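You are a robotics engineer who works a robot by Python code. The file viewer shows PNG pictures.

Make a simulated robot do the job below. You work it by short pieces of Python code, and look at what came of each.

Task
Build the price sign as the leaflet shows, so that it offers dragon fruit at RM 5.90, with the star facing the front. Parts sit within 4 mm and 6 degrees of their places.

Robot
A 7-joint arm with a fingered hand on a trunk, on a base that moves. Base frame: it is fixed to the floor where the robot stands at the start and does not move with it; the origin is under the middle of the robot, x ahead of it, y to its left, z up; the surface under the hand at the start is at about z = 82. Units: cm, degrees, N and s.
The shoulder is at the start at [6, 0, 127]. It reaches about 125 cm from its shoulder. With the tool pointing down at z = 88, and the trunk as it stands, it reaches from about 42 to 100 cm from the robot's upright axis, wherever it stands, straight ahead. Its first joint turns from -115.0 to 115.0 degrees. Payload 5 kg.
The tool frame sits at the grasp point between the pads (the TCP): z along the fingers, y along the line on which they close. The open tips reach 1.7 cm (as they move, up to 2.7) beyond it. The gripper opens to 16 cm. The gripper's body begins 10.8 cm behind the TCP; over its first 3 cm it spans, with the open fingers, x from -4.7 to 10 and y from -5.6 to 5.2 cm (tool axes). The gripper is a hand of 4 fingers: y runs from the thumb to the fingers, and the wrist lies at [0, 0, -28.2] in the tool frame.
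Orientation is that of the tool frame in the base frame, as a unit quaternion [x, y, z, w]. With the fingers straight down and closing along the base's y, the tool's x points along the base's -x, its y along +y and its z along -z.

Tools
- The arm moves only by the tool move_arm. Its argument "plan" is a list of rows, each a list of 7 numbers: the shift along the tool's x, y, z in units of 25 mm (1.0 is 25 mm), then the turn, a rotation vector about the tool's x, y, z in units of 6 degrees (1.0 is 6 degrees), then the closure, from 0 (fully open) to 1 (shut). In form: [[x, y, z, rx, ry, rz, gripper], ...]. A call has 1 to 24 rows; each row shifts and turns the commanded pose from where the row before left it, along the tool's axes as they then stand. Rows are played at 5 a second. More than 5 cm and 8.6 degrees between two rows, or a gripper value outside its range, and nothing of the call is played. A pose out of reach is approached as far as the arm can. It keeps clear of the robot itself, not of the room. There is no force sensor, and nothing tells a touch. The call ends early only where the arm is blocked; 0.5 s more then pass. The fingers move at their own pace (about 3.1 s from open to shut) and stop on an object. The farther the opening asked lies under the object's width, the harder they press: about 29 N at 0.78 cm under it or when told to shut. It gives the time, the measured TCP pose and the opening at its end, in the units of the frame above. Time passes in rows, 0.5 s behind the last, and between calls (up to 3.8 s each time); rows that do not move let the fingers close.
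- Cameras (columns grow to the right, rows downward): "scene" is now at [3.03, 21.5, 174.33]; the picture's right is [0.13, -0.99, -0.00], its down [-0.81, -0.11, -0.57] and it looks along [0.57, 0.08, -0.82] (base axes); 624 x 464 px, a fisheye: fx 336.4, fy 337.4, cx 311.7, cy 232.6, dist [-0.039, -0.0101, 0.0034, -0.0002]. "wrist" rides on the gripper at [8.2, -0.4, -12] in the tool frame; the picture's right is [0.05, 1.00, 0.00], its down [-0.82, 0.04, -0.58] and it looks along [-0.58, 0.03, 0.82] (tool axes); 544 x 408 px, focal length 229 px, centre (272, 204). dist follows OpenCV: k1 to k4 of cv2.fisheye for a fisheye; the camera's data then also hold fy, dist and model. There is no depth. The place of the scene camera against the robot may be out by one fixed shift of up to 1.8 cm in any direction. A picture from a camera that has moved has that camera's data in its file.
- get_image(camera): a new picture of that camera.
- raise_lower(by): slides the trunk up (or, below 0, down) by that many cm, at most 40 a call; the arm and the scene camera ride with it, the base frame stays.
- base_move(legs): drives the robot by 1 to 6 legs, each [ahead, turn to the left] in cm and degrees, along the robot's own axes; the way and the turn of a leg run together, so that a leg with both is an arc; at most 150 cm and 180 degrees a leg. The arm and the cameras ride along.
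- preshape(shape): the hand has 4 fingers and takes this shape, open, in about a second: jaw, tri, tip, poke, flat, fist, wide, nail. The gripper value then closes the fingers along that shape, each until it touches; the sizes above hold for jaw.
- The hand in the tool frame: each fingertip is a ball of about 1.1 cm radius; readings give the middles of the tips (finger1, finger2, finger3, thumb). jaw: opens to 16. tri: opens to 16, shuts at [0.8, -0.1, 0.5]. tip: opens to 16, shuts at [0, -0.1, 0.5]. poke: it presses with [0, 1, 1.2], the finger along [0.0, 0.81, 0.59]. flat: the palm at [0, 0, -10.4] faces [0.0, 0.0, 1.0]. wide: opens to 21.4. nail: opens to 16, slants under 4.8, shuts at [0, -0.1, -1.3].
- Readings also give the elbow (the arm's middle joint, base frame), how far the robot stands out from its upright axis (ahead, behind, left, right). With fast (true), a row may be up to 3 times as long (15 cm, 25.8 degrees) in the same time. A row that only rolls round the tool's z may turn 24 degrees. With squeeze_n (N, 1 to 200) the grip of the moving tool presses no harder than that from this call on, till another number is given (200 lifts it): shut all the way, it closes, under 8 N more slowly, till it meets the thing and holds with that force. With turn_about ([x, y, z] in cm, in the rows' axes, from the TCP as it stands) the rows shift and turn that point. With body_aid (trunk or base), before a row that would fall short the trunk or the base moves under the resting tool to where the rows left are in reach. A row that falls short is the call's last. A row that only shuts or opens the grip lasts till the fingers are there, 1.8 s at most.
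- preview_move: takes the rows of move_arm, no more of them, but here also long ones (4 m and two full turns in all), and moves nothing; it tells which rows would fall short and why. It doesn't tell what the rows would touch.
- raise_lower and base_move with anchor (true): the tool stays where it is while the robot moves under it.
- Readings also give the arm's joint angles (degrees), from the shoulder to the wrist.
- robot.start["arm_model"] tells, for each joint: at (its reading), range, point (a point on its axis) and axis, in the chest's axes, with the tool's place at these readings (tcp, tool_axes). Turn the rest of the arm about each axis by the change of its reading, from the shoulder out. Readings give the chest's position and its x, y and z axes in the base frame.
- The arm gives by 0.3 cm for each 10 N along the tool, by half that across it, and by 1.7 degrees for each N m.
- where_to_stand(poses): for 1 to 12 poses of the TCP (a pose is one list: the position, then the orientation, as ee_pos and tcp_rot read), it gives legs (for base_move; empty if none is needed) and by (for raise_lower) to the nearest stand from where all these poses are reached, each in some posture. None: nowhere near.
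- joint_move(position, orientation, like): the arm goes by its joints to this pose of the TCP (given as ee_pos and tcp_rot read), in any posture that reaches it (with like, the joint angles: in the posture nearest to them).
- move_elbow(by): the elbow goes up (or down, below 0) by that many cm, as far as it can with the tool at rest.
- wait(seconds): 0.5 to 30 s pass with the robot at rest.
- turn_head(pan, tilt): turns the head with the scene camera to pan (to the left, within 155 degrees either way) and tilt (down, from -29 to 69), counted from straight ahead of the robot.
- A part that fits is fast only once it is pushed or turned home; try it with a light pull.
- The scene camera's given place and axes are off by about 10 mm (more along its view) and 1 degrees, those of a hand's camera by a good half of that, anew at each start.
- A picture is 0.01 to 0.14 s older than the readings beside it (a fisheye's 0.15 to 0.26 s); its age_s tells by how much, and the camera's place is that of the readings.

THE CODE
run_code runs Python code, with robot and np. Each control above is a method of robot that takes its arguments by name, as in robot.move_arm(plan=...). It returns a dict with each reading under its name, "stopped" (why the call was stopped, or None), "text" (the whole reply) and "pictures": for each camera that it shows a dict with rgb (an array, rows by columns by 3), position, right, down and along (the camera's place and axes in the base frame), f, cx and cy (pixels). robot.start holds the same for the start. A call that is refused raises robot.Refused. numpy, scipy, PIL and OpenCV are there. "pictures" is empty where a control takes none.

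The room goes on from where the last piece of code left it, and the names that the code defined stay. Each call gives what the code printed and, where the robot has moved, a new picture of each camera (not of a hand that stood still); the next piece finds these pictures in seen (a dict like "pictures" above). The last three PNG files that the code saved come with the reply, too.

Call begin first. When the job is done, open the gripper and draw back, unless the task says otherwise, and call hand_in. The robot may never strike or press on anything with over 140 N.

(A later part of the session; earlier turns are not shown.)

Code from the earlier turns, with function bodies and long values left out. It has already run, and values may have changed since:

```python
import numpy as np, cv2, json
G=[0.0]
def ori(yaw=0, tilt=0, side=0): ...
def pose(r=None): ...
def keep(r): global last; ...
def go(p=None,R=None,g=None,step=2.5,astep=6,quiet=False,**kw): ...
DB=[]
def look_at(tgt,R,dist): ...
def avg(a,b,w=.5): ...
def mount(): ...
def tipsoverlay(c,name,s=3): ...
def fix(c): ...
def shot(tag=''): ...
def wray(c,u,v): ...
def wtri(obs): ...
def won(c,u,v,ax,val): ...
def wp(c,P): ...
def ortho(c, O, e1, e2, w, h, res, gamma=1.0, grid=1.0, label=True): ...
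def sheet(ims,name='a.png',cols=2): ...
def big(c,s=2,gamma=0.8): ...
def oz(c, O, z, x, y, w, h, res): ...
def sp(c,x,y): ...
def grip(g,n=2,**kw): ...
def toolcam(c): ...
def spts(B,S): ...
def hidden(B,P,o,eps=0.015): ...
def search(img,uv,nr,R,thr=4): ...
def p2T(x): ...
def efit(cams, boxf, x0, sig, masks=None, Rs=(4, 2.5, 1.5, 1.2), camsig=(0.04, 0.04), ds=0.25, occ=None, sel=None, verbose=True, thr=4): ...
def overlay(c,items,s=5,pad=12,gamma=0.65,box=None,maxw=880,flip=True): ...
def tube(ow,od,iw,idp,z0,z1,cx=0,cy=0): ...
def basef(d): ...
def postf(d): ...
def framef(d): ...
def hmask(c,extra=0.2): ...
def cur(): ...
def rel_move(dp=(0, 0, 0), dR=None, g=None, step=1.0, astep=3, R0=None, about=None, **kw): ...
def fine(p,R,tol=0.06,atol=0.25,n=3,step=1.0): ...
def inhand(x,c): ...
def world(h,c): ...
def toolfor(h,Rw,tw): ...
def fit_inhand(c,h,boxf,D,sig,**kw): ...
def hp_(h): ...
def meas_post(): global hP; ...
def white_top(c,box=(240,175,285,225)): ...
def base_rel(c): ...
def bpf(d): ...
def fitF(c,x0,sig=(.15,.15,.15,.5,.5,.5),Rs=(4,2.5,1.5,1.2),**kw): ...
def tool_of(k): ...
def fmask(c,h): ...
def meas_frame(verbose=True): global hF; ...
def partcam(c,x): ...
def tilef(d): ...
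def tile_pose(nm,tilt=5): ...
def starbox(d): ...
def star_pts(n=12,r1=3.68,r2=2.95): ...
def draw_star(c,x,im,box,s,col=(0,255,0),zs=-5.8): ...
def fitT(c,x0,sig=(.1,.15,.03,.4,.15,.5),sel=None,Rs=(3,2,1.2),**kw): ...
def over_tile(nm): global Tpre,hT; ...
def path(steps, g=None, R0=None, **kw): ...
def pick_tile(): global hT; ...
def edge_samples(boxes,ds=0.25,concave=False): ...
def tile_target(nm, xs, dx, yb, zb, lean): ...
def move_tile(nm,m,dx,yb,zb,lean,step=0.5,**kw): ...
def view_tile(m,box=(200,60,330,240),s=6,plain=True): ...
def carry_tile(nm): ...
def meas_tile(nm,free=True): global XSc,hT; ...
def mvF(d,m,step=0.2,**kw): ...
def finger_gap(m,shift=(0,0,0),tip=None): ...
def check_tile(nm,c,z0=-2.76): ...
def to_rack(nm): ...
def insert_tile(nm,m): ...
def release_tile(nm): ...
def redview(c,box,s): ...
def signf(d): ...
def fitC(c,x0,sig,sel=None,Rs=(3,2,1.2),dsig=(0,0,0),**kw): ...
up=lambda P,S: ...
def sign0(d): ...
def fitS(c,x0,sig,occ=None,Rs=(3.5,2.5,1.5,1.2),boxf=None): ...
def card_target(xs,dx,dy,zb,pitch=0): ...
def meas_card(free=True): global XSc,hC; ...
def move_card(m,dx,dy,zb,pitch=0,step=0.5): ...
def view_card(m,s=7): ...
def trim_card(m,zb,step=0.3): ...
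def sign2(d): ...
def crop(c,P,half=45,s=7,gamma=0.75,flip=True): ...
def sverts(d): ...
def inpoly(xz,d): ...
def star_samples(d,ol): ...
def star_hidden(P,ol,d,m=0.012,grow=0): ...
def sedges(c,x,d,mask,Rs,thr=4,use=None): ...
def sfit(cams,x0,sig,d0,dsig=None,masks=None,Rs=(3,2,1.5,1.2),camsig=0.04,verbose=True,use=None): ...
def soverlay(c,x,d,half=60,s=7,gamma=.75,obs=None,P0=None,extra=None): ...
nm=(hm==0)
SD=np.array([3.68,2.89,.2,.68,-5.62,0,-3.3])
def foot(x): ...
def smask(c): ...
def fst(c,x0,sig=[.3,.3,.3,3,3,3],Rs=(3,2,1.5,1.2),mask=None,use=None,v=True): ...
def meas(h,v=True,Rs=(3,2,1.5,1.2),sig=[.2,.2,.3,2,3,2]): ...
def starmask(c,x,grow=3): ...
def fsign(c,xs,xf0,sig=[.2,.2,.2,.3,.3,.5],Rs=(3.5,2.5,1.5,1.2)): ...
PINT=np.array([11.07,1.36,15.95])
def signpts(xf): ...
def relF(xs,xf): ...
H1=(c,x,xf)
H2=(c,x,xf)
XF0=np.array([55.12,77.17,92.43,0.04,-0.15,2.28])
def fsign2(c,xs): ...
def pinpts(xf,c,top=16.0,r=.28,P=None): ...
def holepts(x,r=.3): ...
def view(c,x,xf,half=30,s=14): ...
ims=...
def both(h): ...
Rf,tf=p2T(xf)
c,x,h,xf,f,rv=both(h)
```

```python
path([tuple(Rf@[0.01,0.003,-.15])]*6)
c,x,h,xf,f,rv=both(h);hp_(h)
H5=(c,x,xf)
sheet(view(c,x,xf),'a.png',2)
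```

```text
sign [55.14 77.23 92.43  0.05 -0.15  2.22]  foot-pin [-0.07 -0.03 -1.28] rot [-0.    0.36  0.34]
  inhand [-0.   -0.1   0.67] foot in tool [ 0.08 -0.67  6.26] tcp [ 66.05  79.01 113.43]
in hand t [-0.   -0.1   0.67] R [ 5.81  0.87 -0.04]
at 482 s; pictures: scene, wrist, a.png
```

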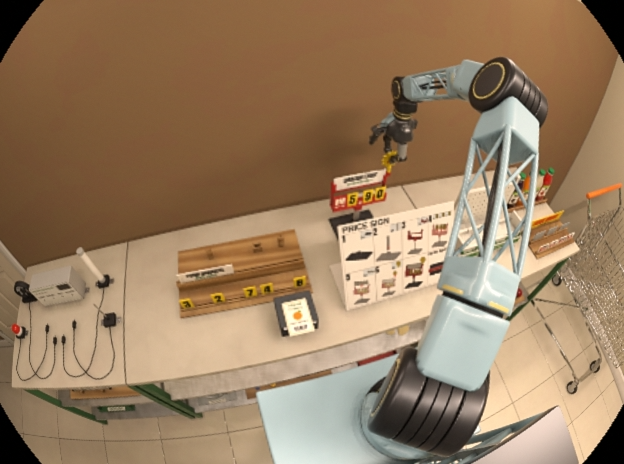

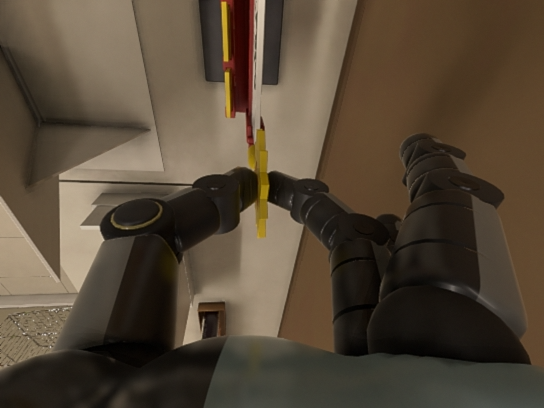

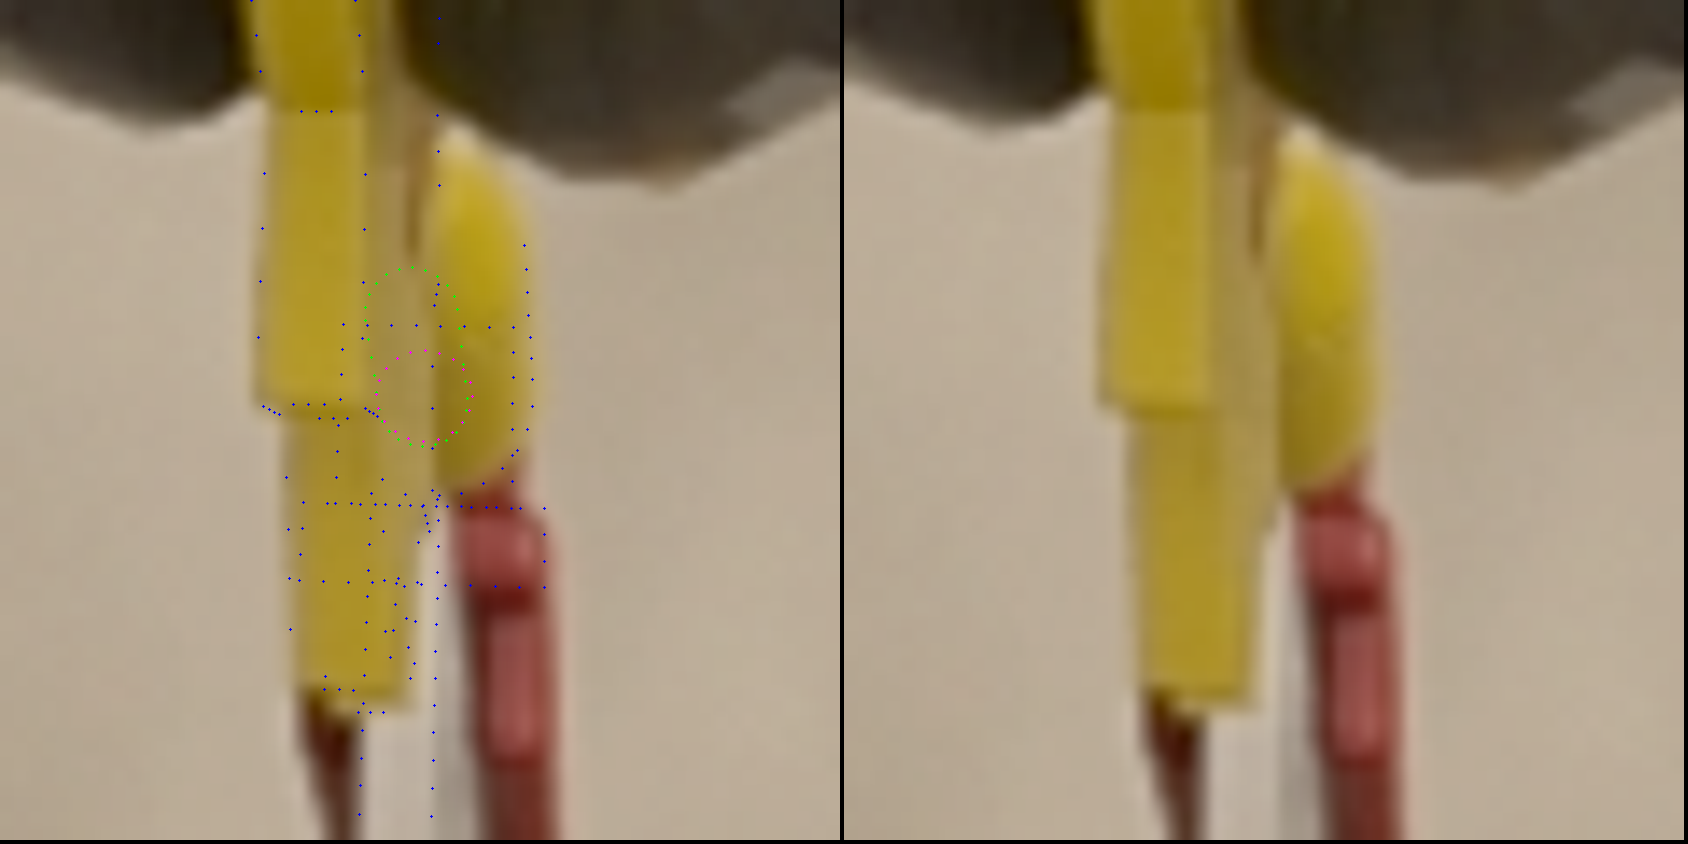

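```python
path([tuple(Rf@[0.01,0.003,-.12])]*3)
c,x,h,xf,f,rv=both(h);hp_(h)
H6=(c,x,xf)
sheet(view(c,x,xf)+[big(H5[0],1.5),big(c,1.5)],'a.png',2)
```

```text
sign [55.1  77.17 92.43  0.04 -0.15  2.16]  foot-pin [ 0.03 -0.01 -1.64] rot [0.05 0.21 0.32]
  inhand [-0.01 -0.1   0.68] foot in tool [ 0.06 -0.67  6.27] tcp [ 66.08  78.95 113.08]
in hand t [-0.01 -0.1   0.68] R [ 5.76  0.71 -0.05]
at 483 s; pictures: scene, wrist, a.png
```

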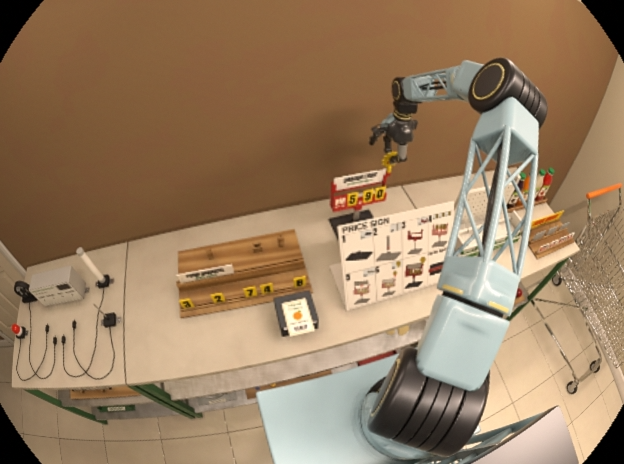

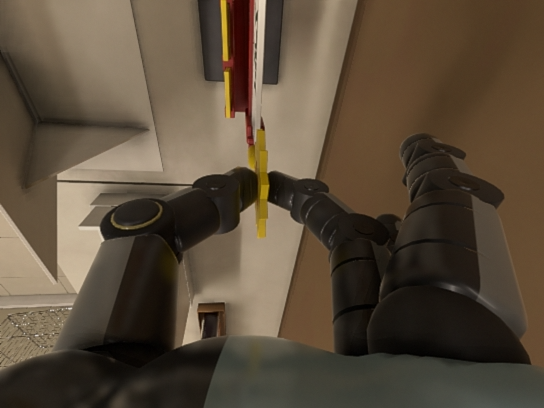

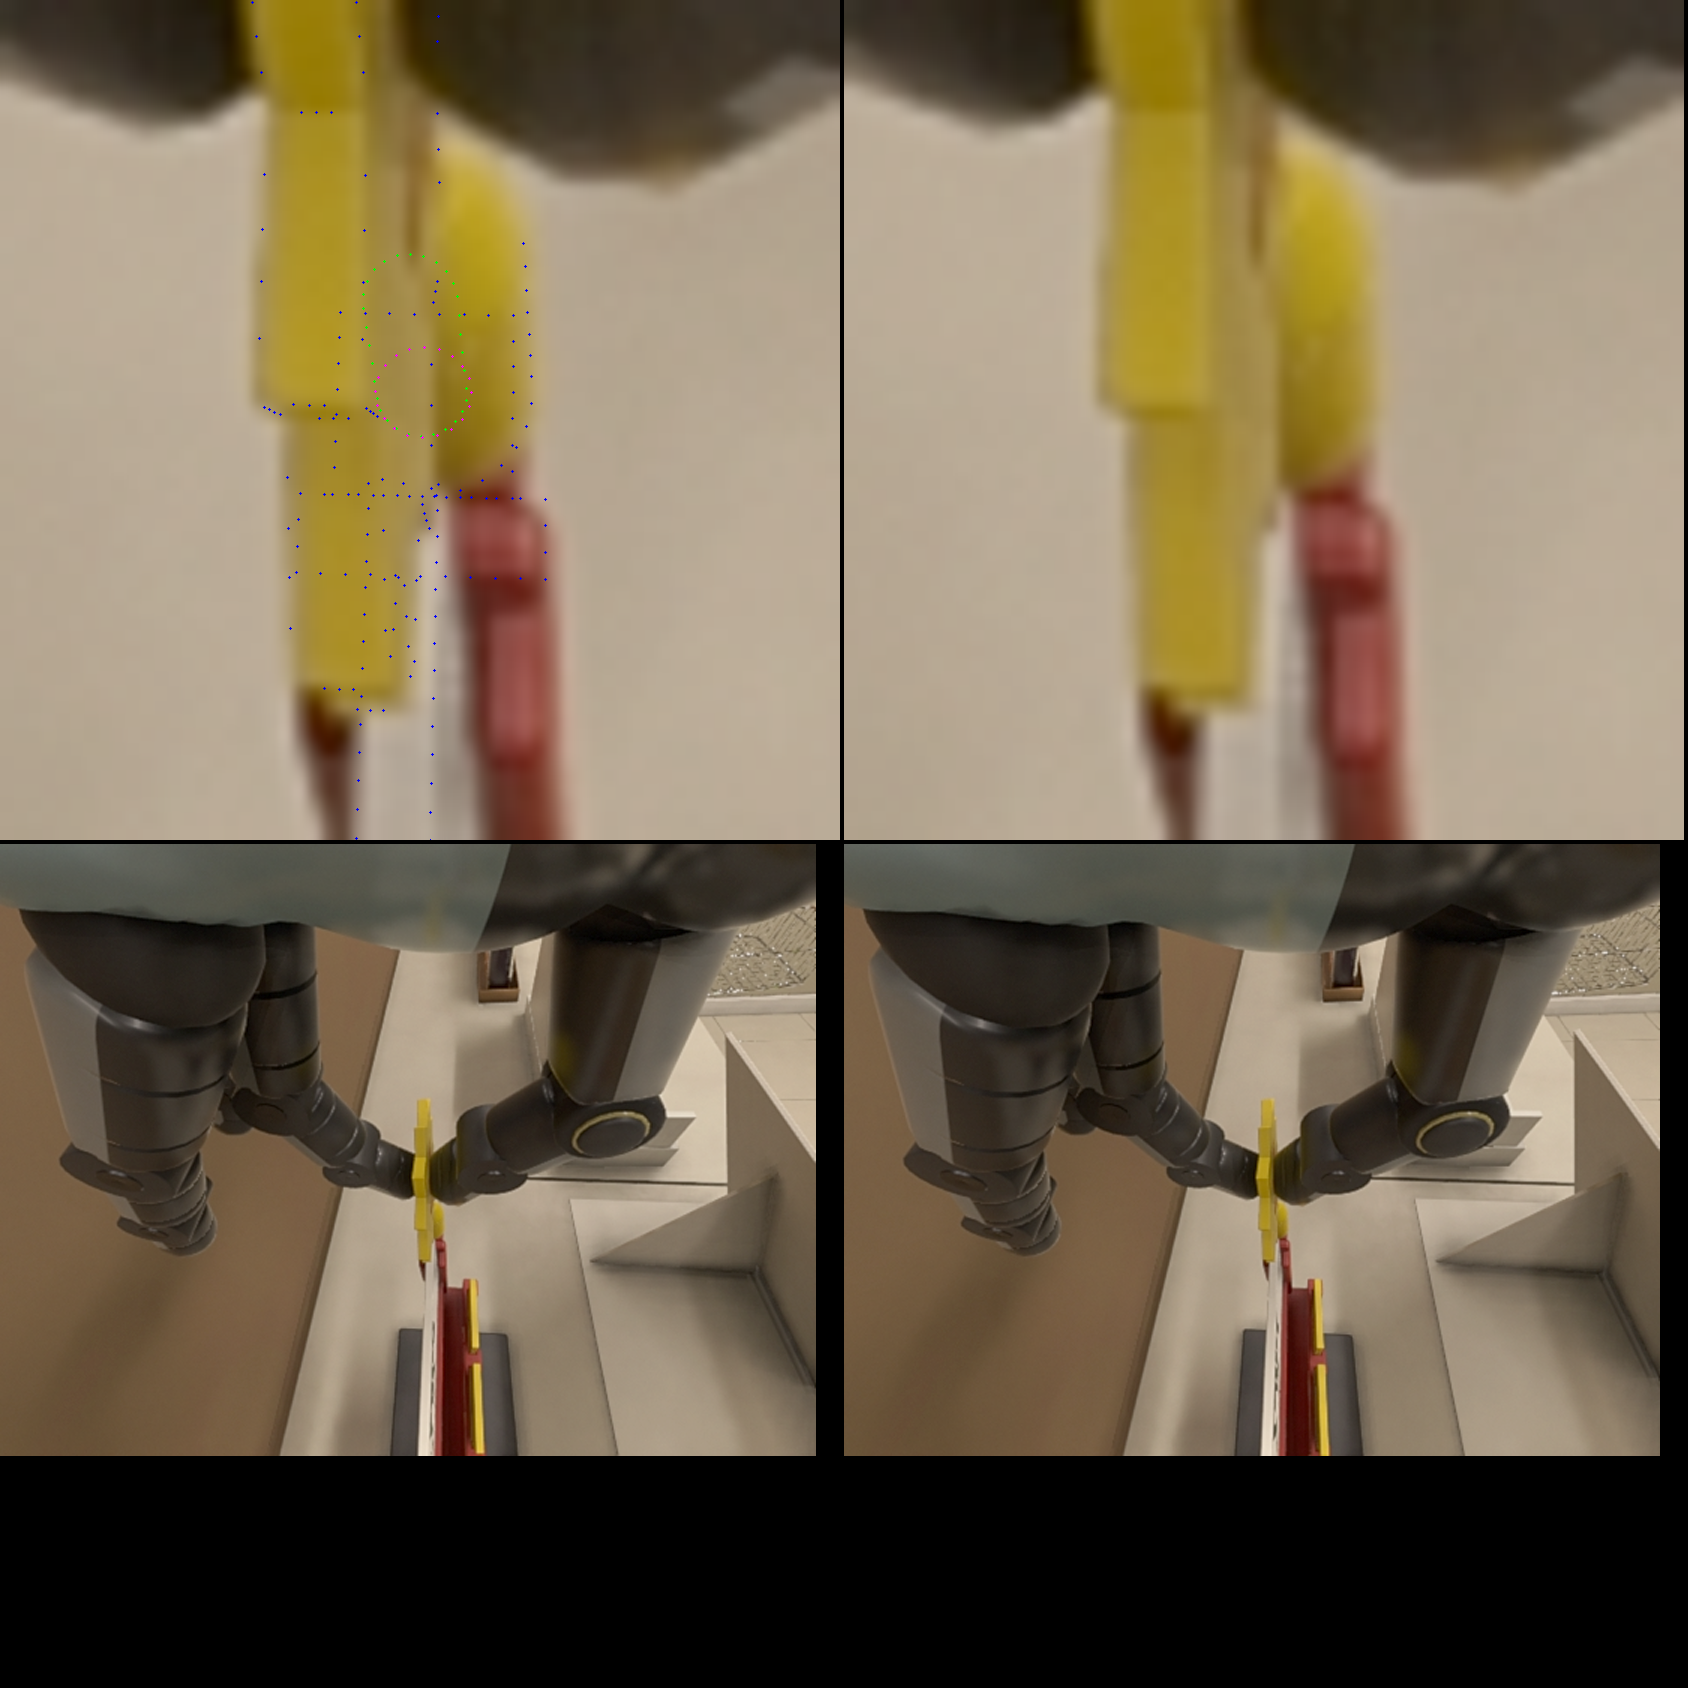

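```python
grip(0.93,3)
grip(0.84,2)
c=shot();x=fst(c,world(h,c));xf=fsign2(c,x);relF(x,xf);print(inhand(x,c)[1].round(2),c['tips'])
ims=[soverlay(c,x,SD,half=85,s=5)]
path([(0,0,.5)]*4+[(0,0,1)]*5)
c=shot();x=fst(c,x);xf=fsign2(c,x);relF(x,xf)
ims.append(soverlay(c,x,SD,half=85,s=5))
sheet(ims,'a.png',2)
```

```text
w 1.03 [[2.95, 9.5, 0.53], [-0.03, 1.12, 0.38], [-3.02, 9.57, 0.35], [0.03, -1.49, 0.31]]
w 2.62 [[3.02, 12.0, -1.16], [0.04, 2.31, 0.55], [-3.09, 11.78, -0.91], [-0.07, -2.54, 0.38]]
star [ 66.14  78.86 112.37   0.19   0.14   2.56] foot [ 66.13  78.88 106.75] n 142 kinds [74 24 21  9  7  7]
  sign [55.1  77.15 92.43  0.04 -0.15  2.13]  foot-pin [ 0.05 -0.03 -1.66] rot [0.15 0.28 0.43]
[-0.06 -0.16  0.68] [[3.02, 12.0, -1.16], [0.04, 2.31, 0.55], [-3.09, 11.78, -0.91], [-0.07, -2.54, 0.38]]
star [ 66.18  78.87 112.45   0.39  -0.04   2.73] foot [ 66.18  78.91 106.83] n 143 kinds [65 31 18  9 14  6]
  sign [55.15 77.12 92.43  0.04 -0.15  2.2 ]  foot-pin [ 0.06  0.01 -1.58] rot [0.35 0.11 0.52]
at 488 s; pictures: scene, wrist, a.png
```

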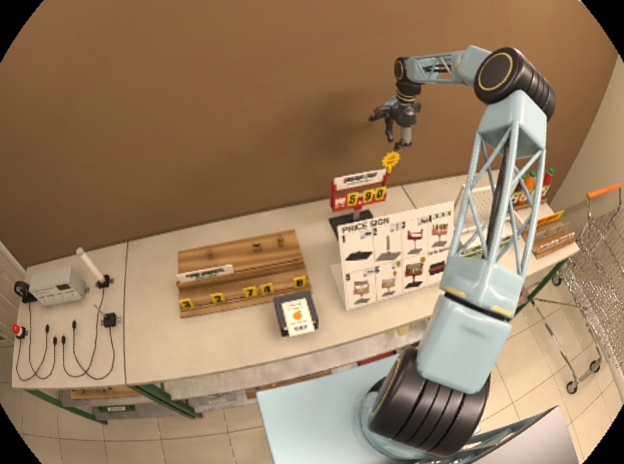

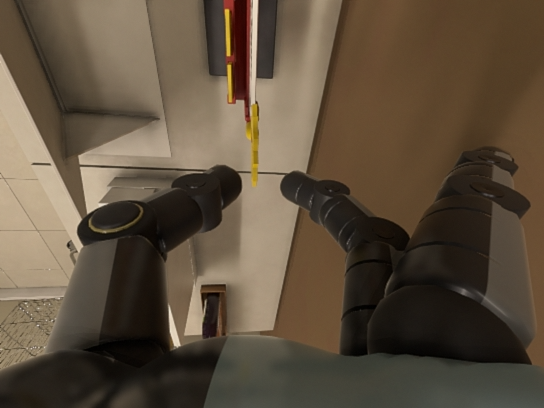

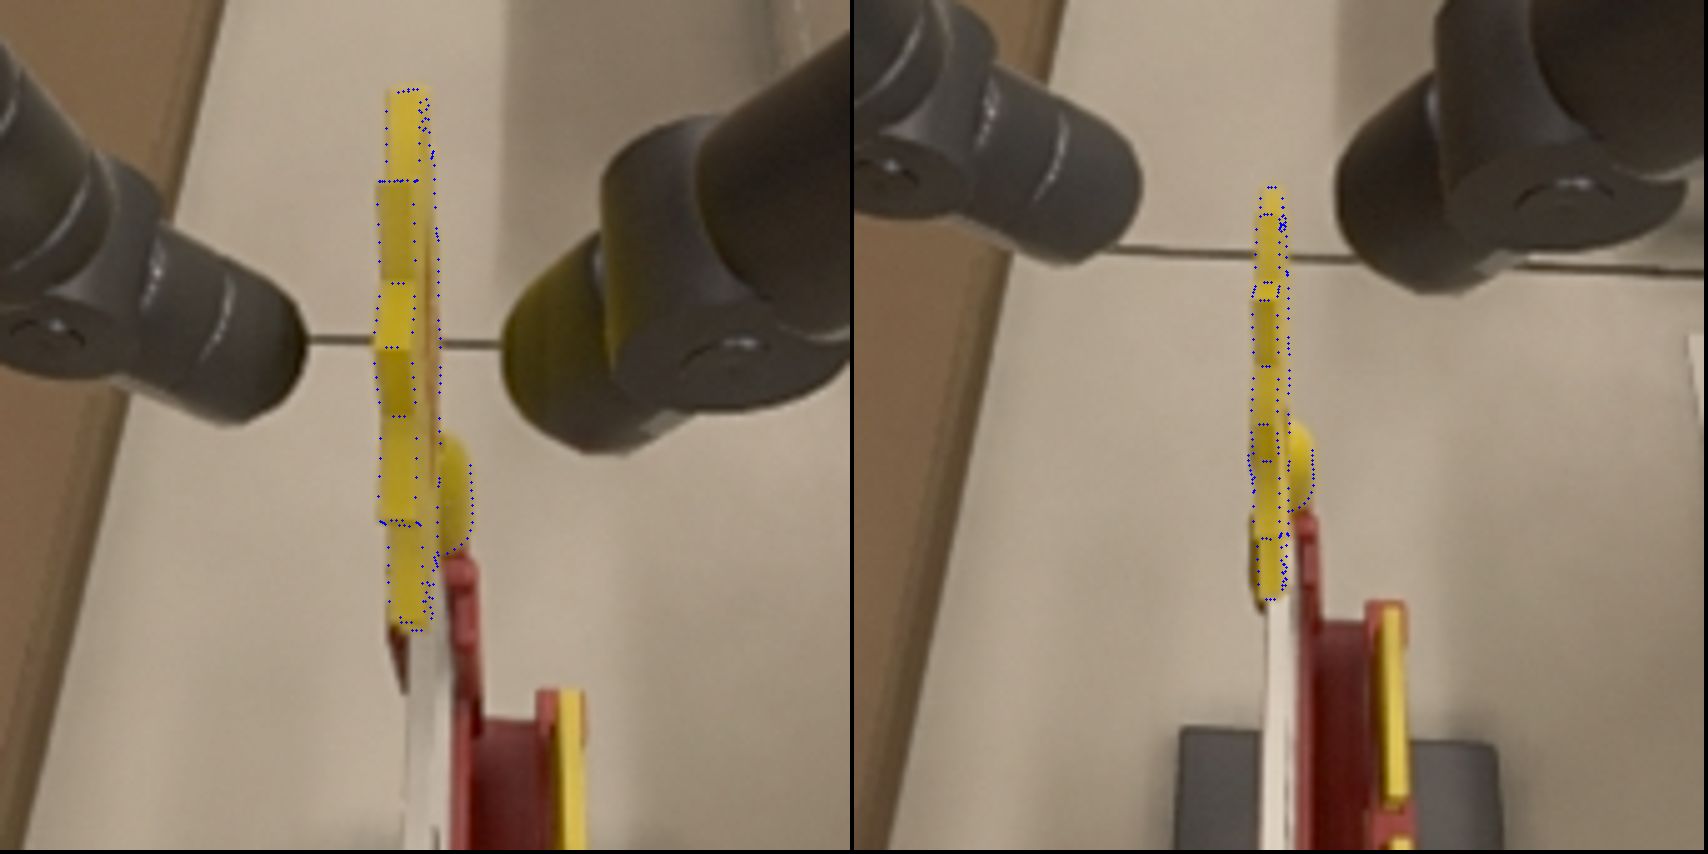

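```python
xstar=x.copy()
p0,R0=pose()
go([p0[0],p0[1]-1,128],R0,step=2,quiet=True)
r=robot.preshape(shape='jaw');keep(r);G[0]=0
go([63,69,127],ori(-45,20),quiet=True)
go([60,68,125],ori(0,35),quiet=True)
go([60,68.5,117],ori(0,36),step=1.5)
F1=shot()
go([65,70,116],ori(0,42),step=1.5)
F2=shot()
sheet([big(F1,3)],'a.png',1);sheet([big(F2,3)],'b.png',1)
```

```text
t 495.9 tcp [ 60.01  68.54 117.34] z [-0.    0.58 -0.81] y [-1. -0.  0.] w 15.94 j [55.7, 36.6, 33.8, 116.8, -60.8, 0.8, -62.4] elbow [ 58.21  21.61 174.78]
   err [0.01 0.04 0.34] [ 0.24 -0.2  -0.01]
t 497.2 tcp [ 64.96  70.02 115.84] z [-0.    0.67 -0.74] y [-1.  0.  0.] w 15.94 j [53.3, 39.1, 25.1, 114.4, -60.6, -10.6, -64.9] elbow [ 59.03  23.62 173.58]
   err [-0.04  0.02 -0.16] [-0.17 -0.26  0.1 ]
at 497 s; pictures: scene, wrist, a.png, b.png
```

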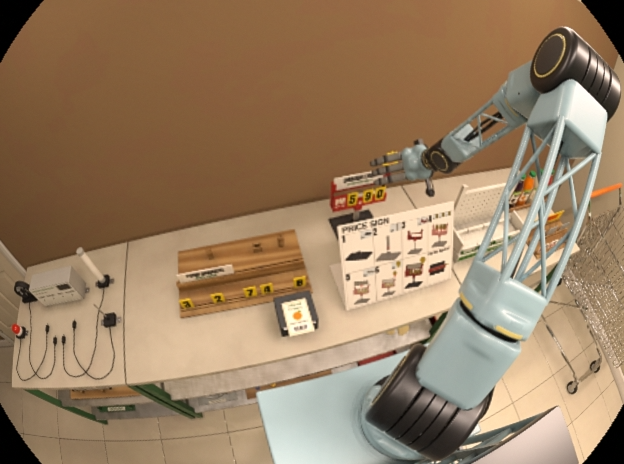

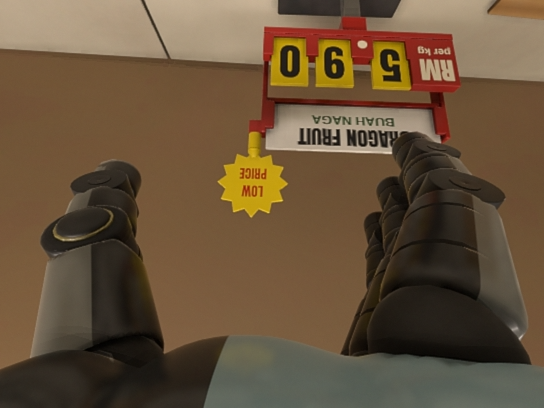

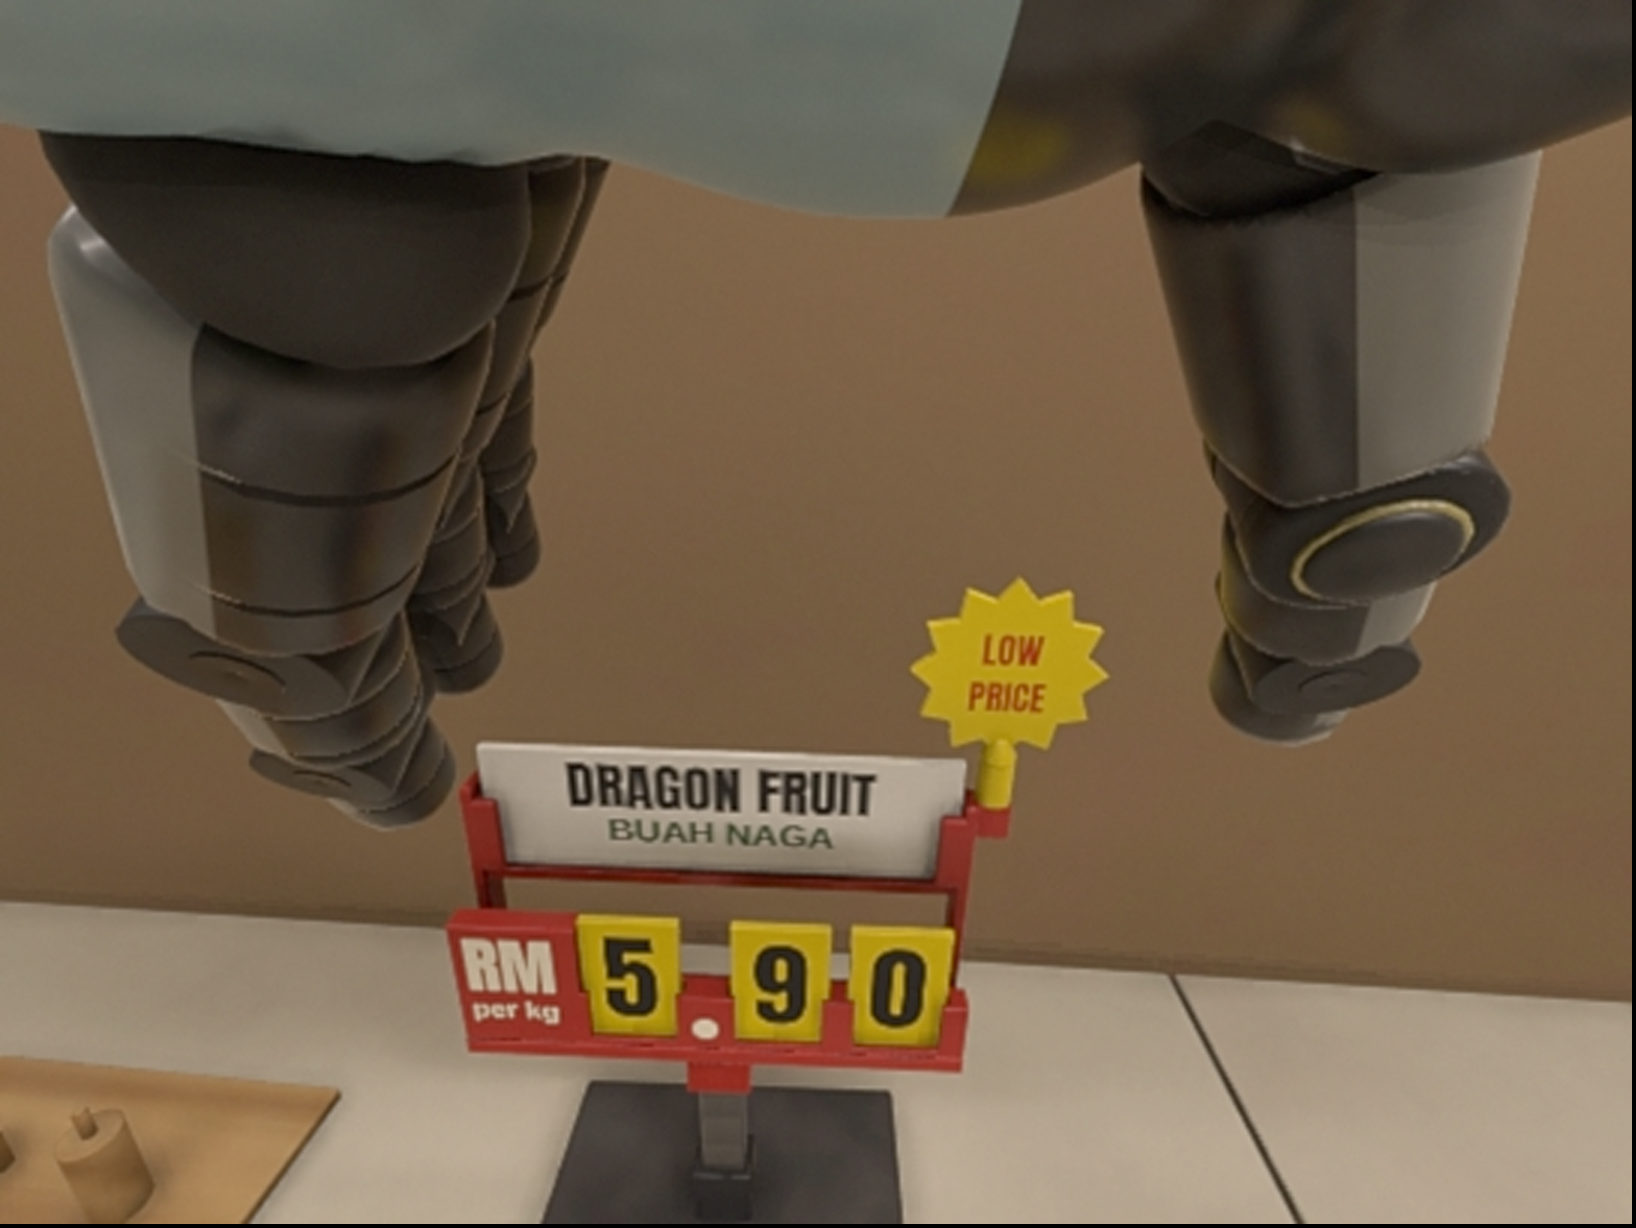

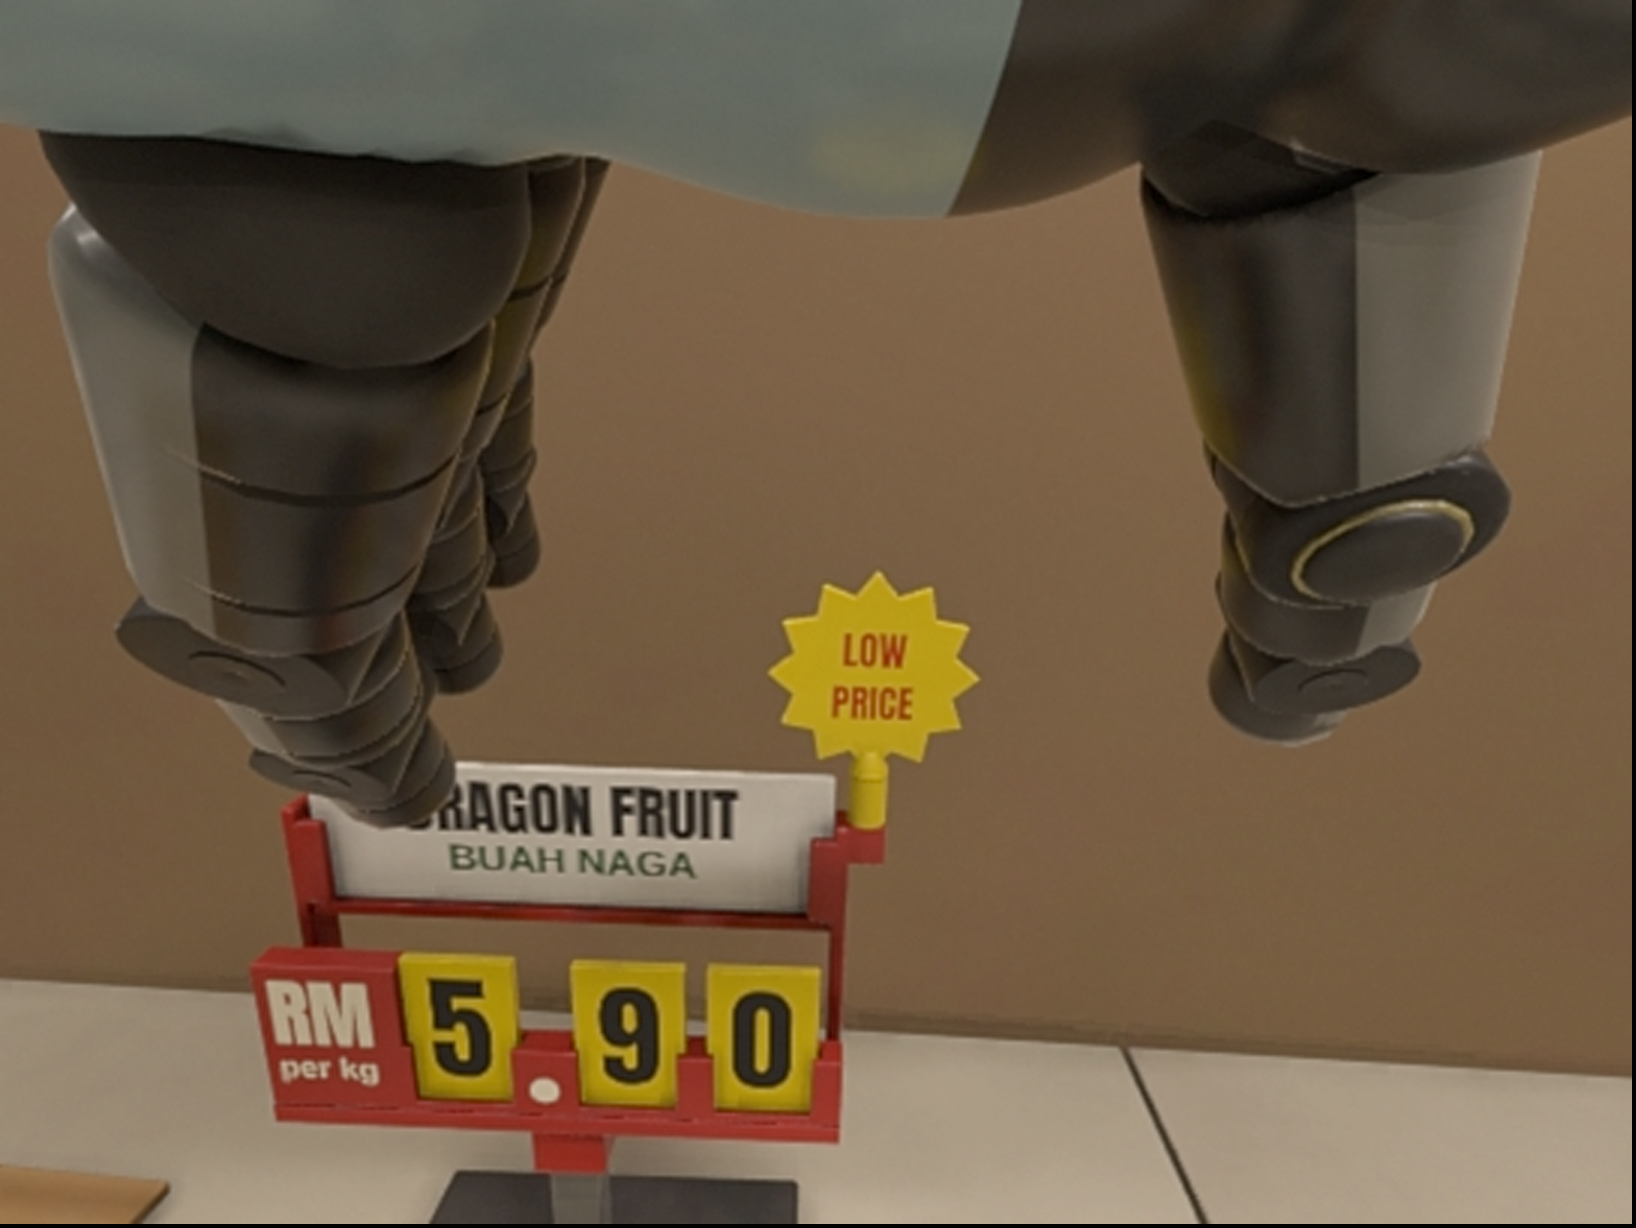

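```python
for k in (F1,F2):
    xs=fst(k,xstar,mask=nm)
    xf=fsign(k,xs,XF0,sig=[.3,.3,.3,1,1,1])[0][:6];relF(xs,xf)
cand=[]
for n,v in list(globals().items()):
    vs=[(n,v)] if isinstance(v,dict) else ([(f'{n}[{i}]',q) for i,q in enumerate(v)] if isinstance(v,(list,tuple)) else [])
    for nn,q in vs:
        if isinstance(q,dict) and 'rgb' in q and 'o' in q and q['o'][1]<45 and q['o'][0]>35: cand.append((nn,q))
for nn,q in cand: print(nn,np.round(q['o'],1))
sheet([np.array(crop(F2,foot(xs)+[0,0,1],30,14)),np.array(crop(F1,[55.1,77,91],45,9))],'a.png',2)
```

```text
star [ 66.11  78.54 112.66   0.22  -0.06   2.18] foot [ 66.11  78.56 107.04] n 191 kinds [84 44 27 12 13 11]
  sign [55.11 77.08 92.58  0.36 -0.06  1.75]  foot-pin [-0.01 -0.13 -1.51] rot [-0.14  0.    0.43]
star [ 65.96  78.67 112.59  -0.19  -0.19   1.98] foot [ 65.98  78.65 106.97] n 185 kinds [93 40 21  7 11 13]
  sign [55.   77.19 92.46  0.16 -0.26  1.73]  foot-pin [ 0.02 -0.19 -1.49] rot [-0.36  0.08  0.24]
DB[1] [ 44.8  34.4 132.7]
DB[2] [ 61.3  32.9 120.4]
DB[3] [ 61.5  24.  111.1]
DB[4] [ 74.9  29.8 119.3]
DB[5] [ 82.5  37.8 124.3]
DB[6] [ 68.6  28.5 123.5]
DB[7] [ 61.5  24.6 121.5]
DB[8] [ 47.8  29.3 119. ]
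DB[9] [ 47.2  30.  119.3]
DB[10] [ 58.3  27.  123.4]
CAL[0] [ 44.8  34.4 132.7]
CAL[1] [ 61.3  32.9 120.4]
CAL[2] [ 61.5  24.  111.1]
CAL[3] [ 74.9  29.8 119.3]
CAL[4] [ 82.5  37.8 124.3]
CAL[5] [ 68.6  28.5 123.5]
CAL[6] [ 61.5  24.6 121.5]
CAL[7] [ 47.8  29.3 119. ]
CAL[8] [ 47.2  30.  119.3]
CAL[9] [ 58.3  27.  123.4]
at 497 s; pictures: a.png
```

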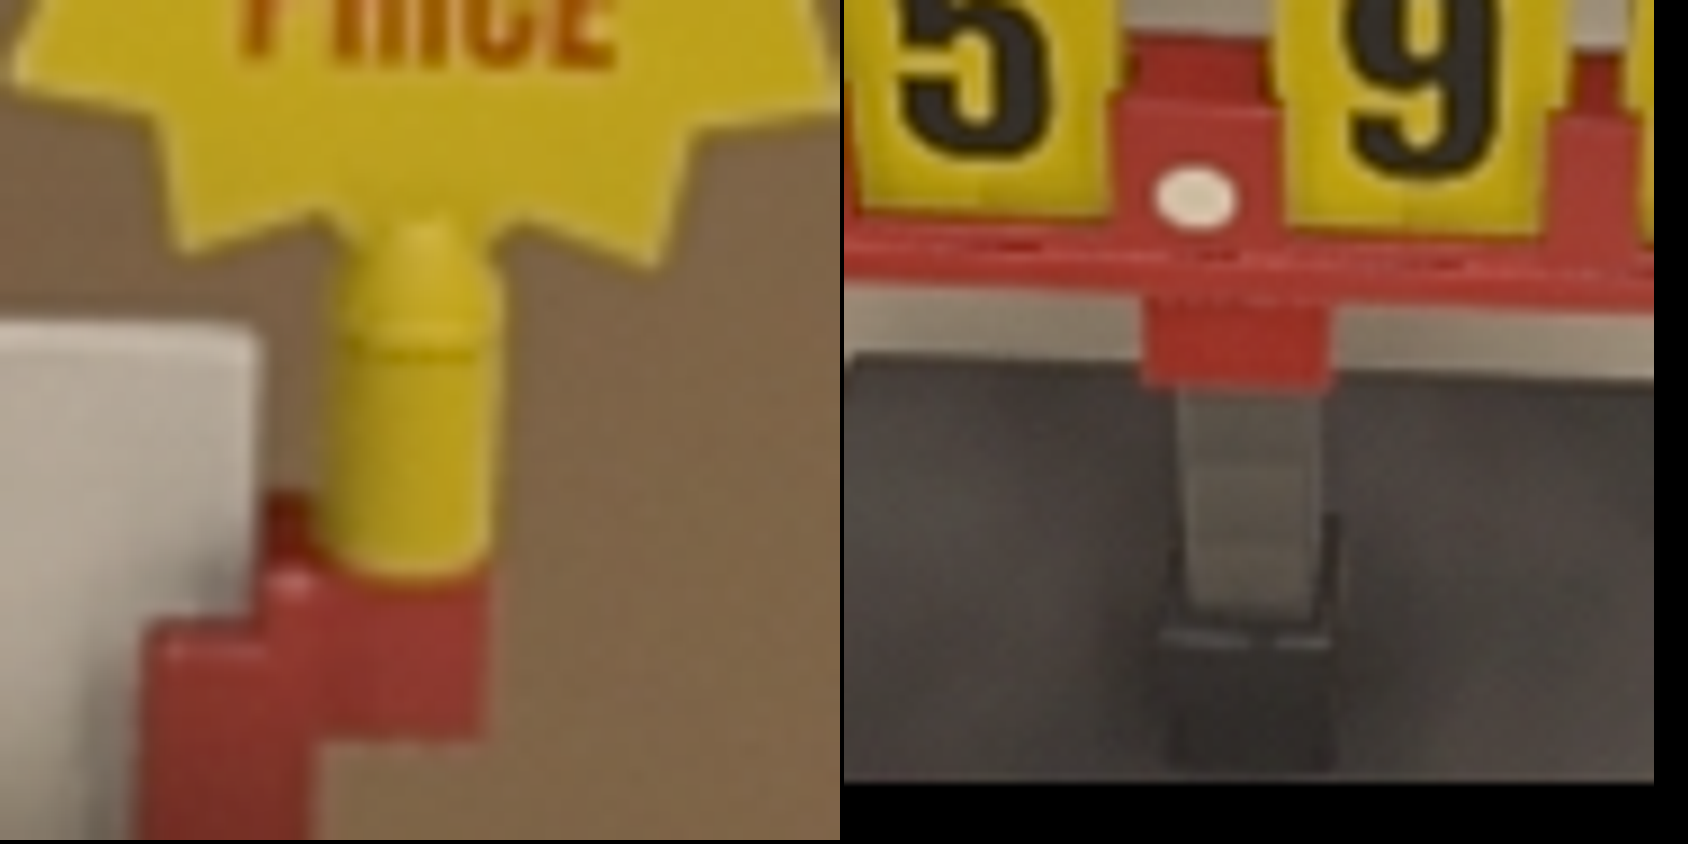

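```python
sheet([big(DB[2],3.3)],'a.png',1);sheet([big(DB[4],3.3)],'b.png',1);sheet([big(DB[3],3.3)],'c.png',1)
```

```text
at 497 s; pictures: a.png, b.png, c.png
```

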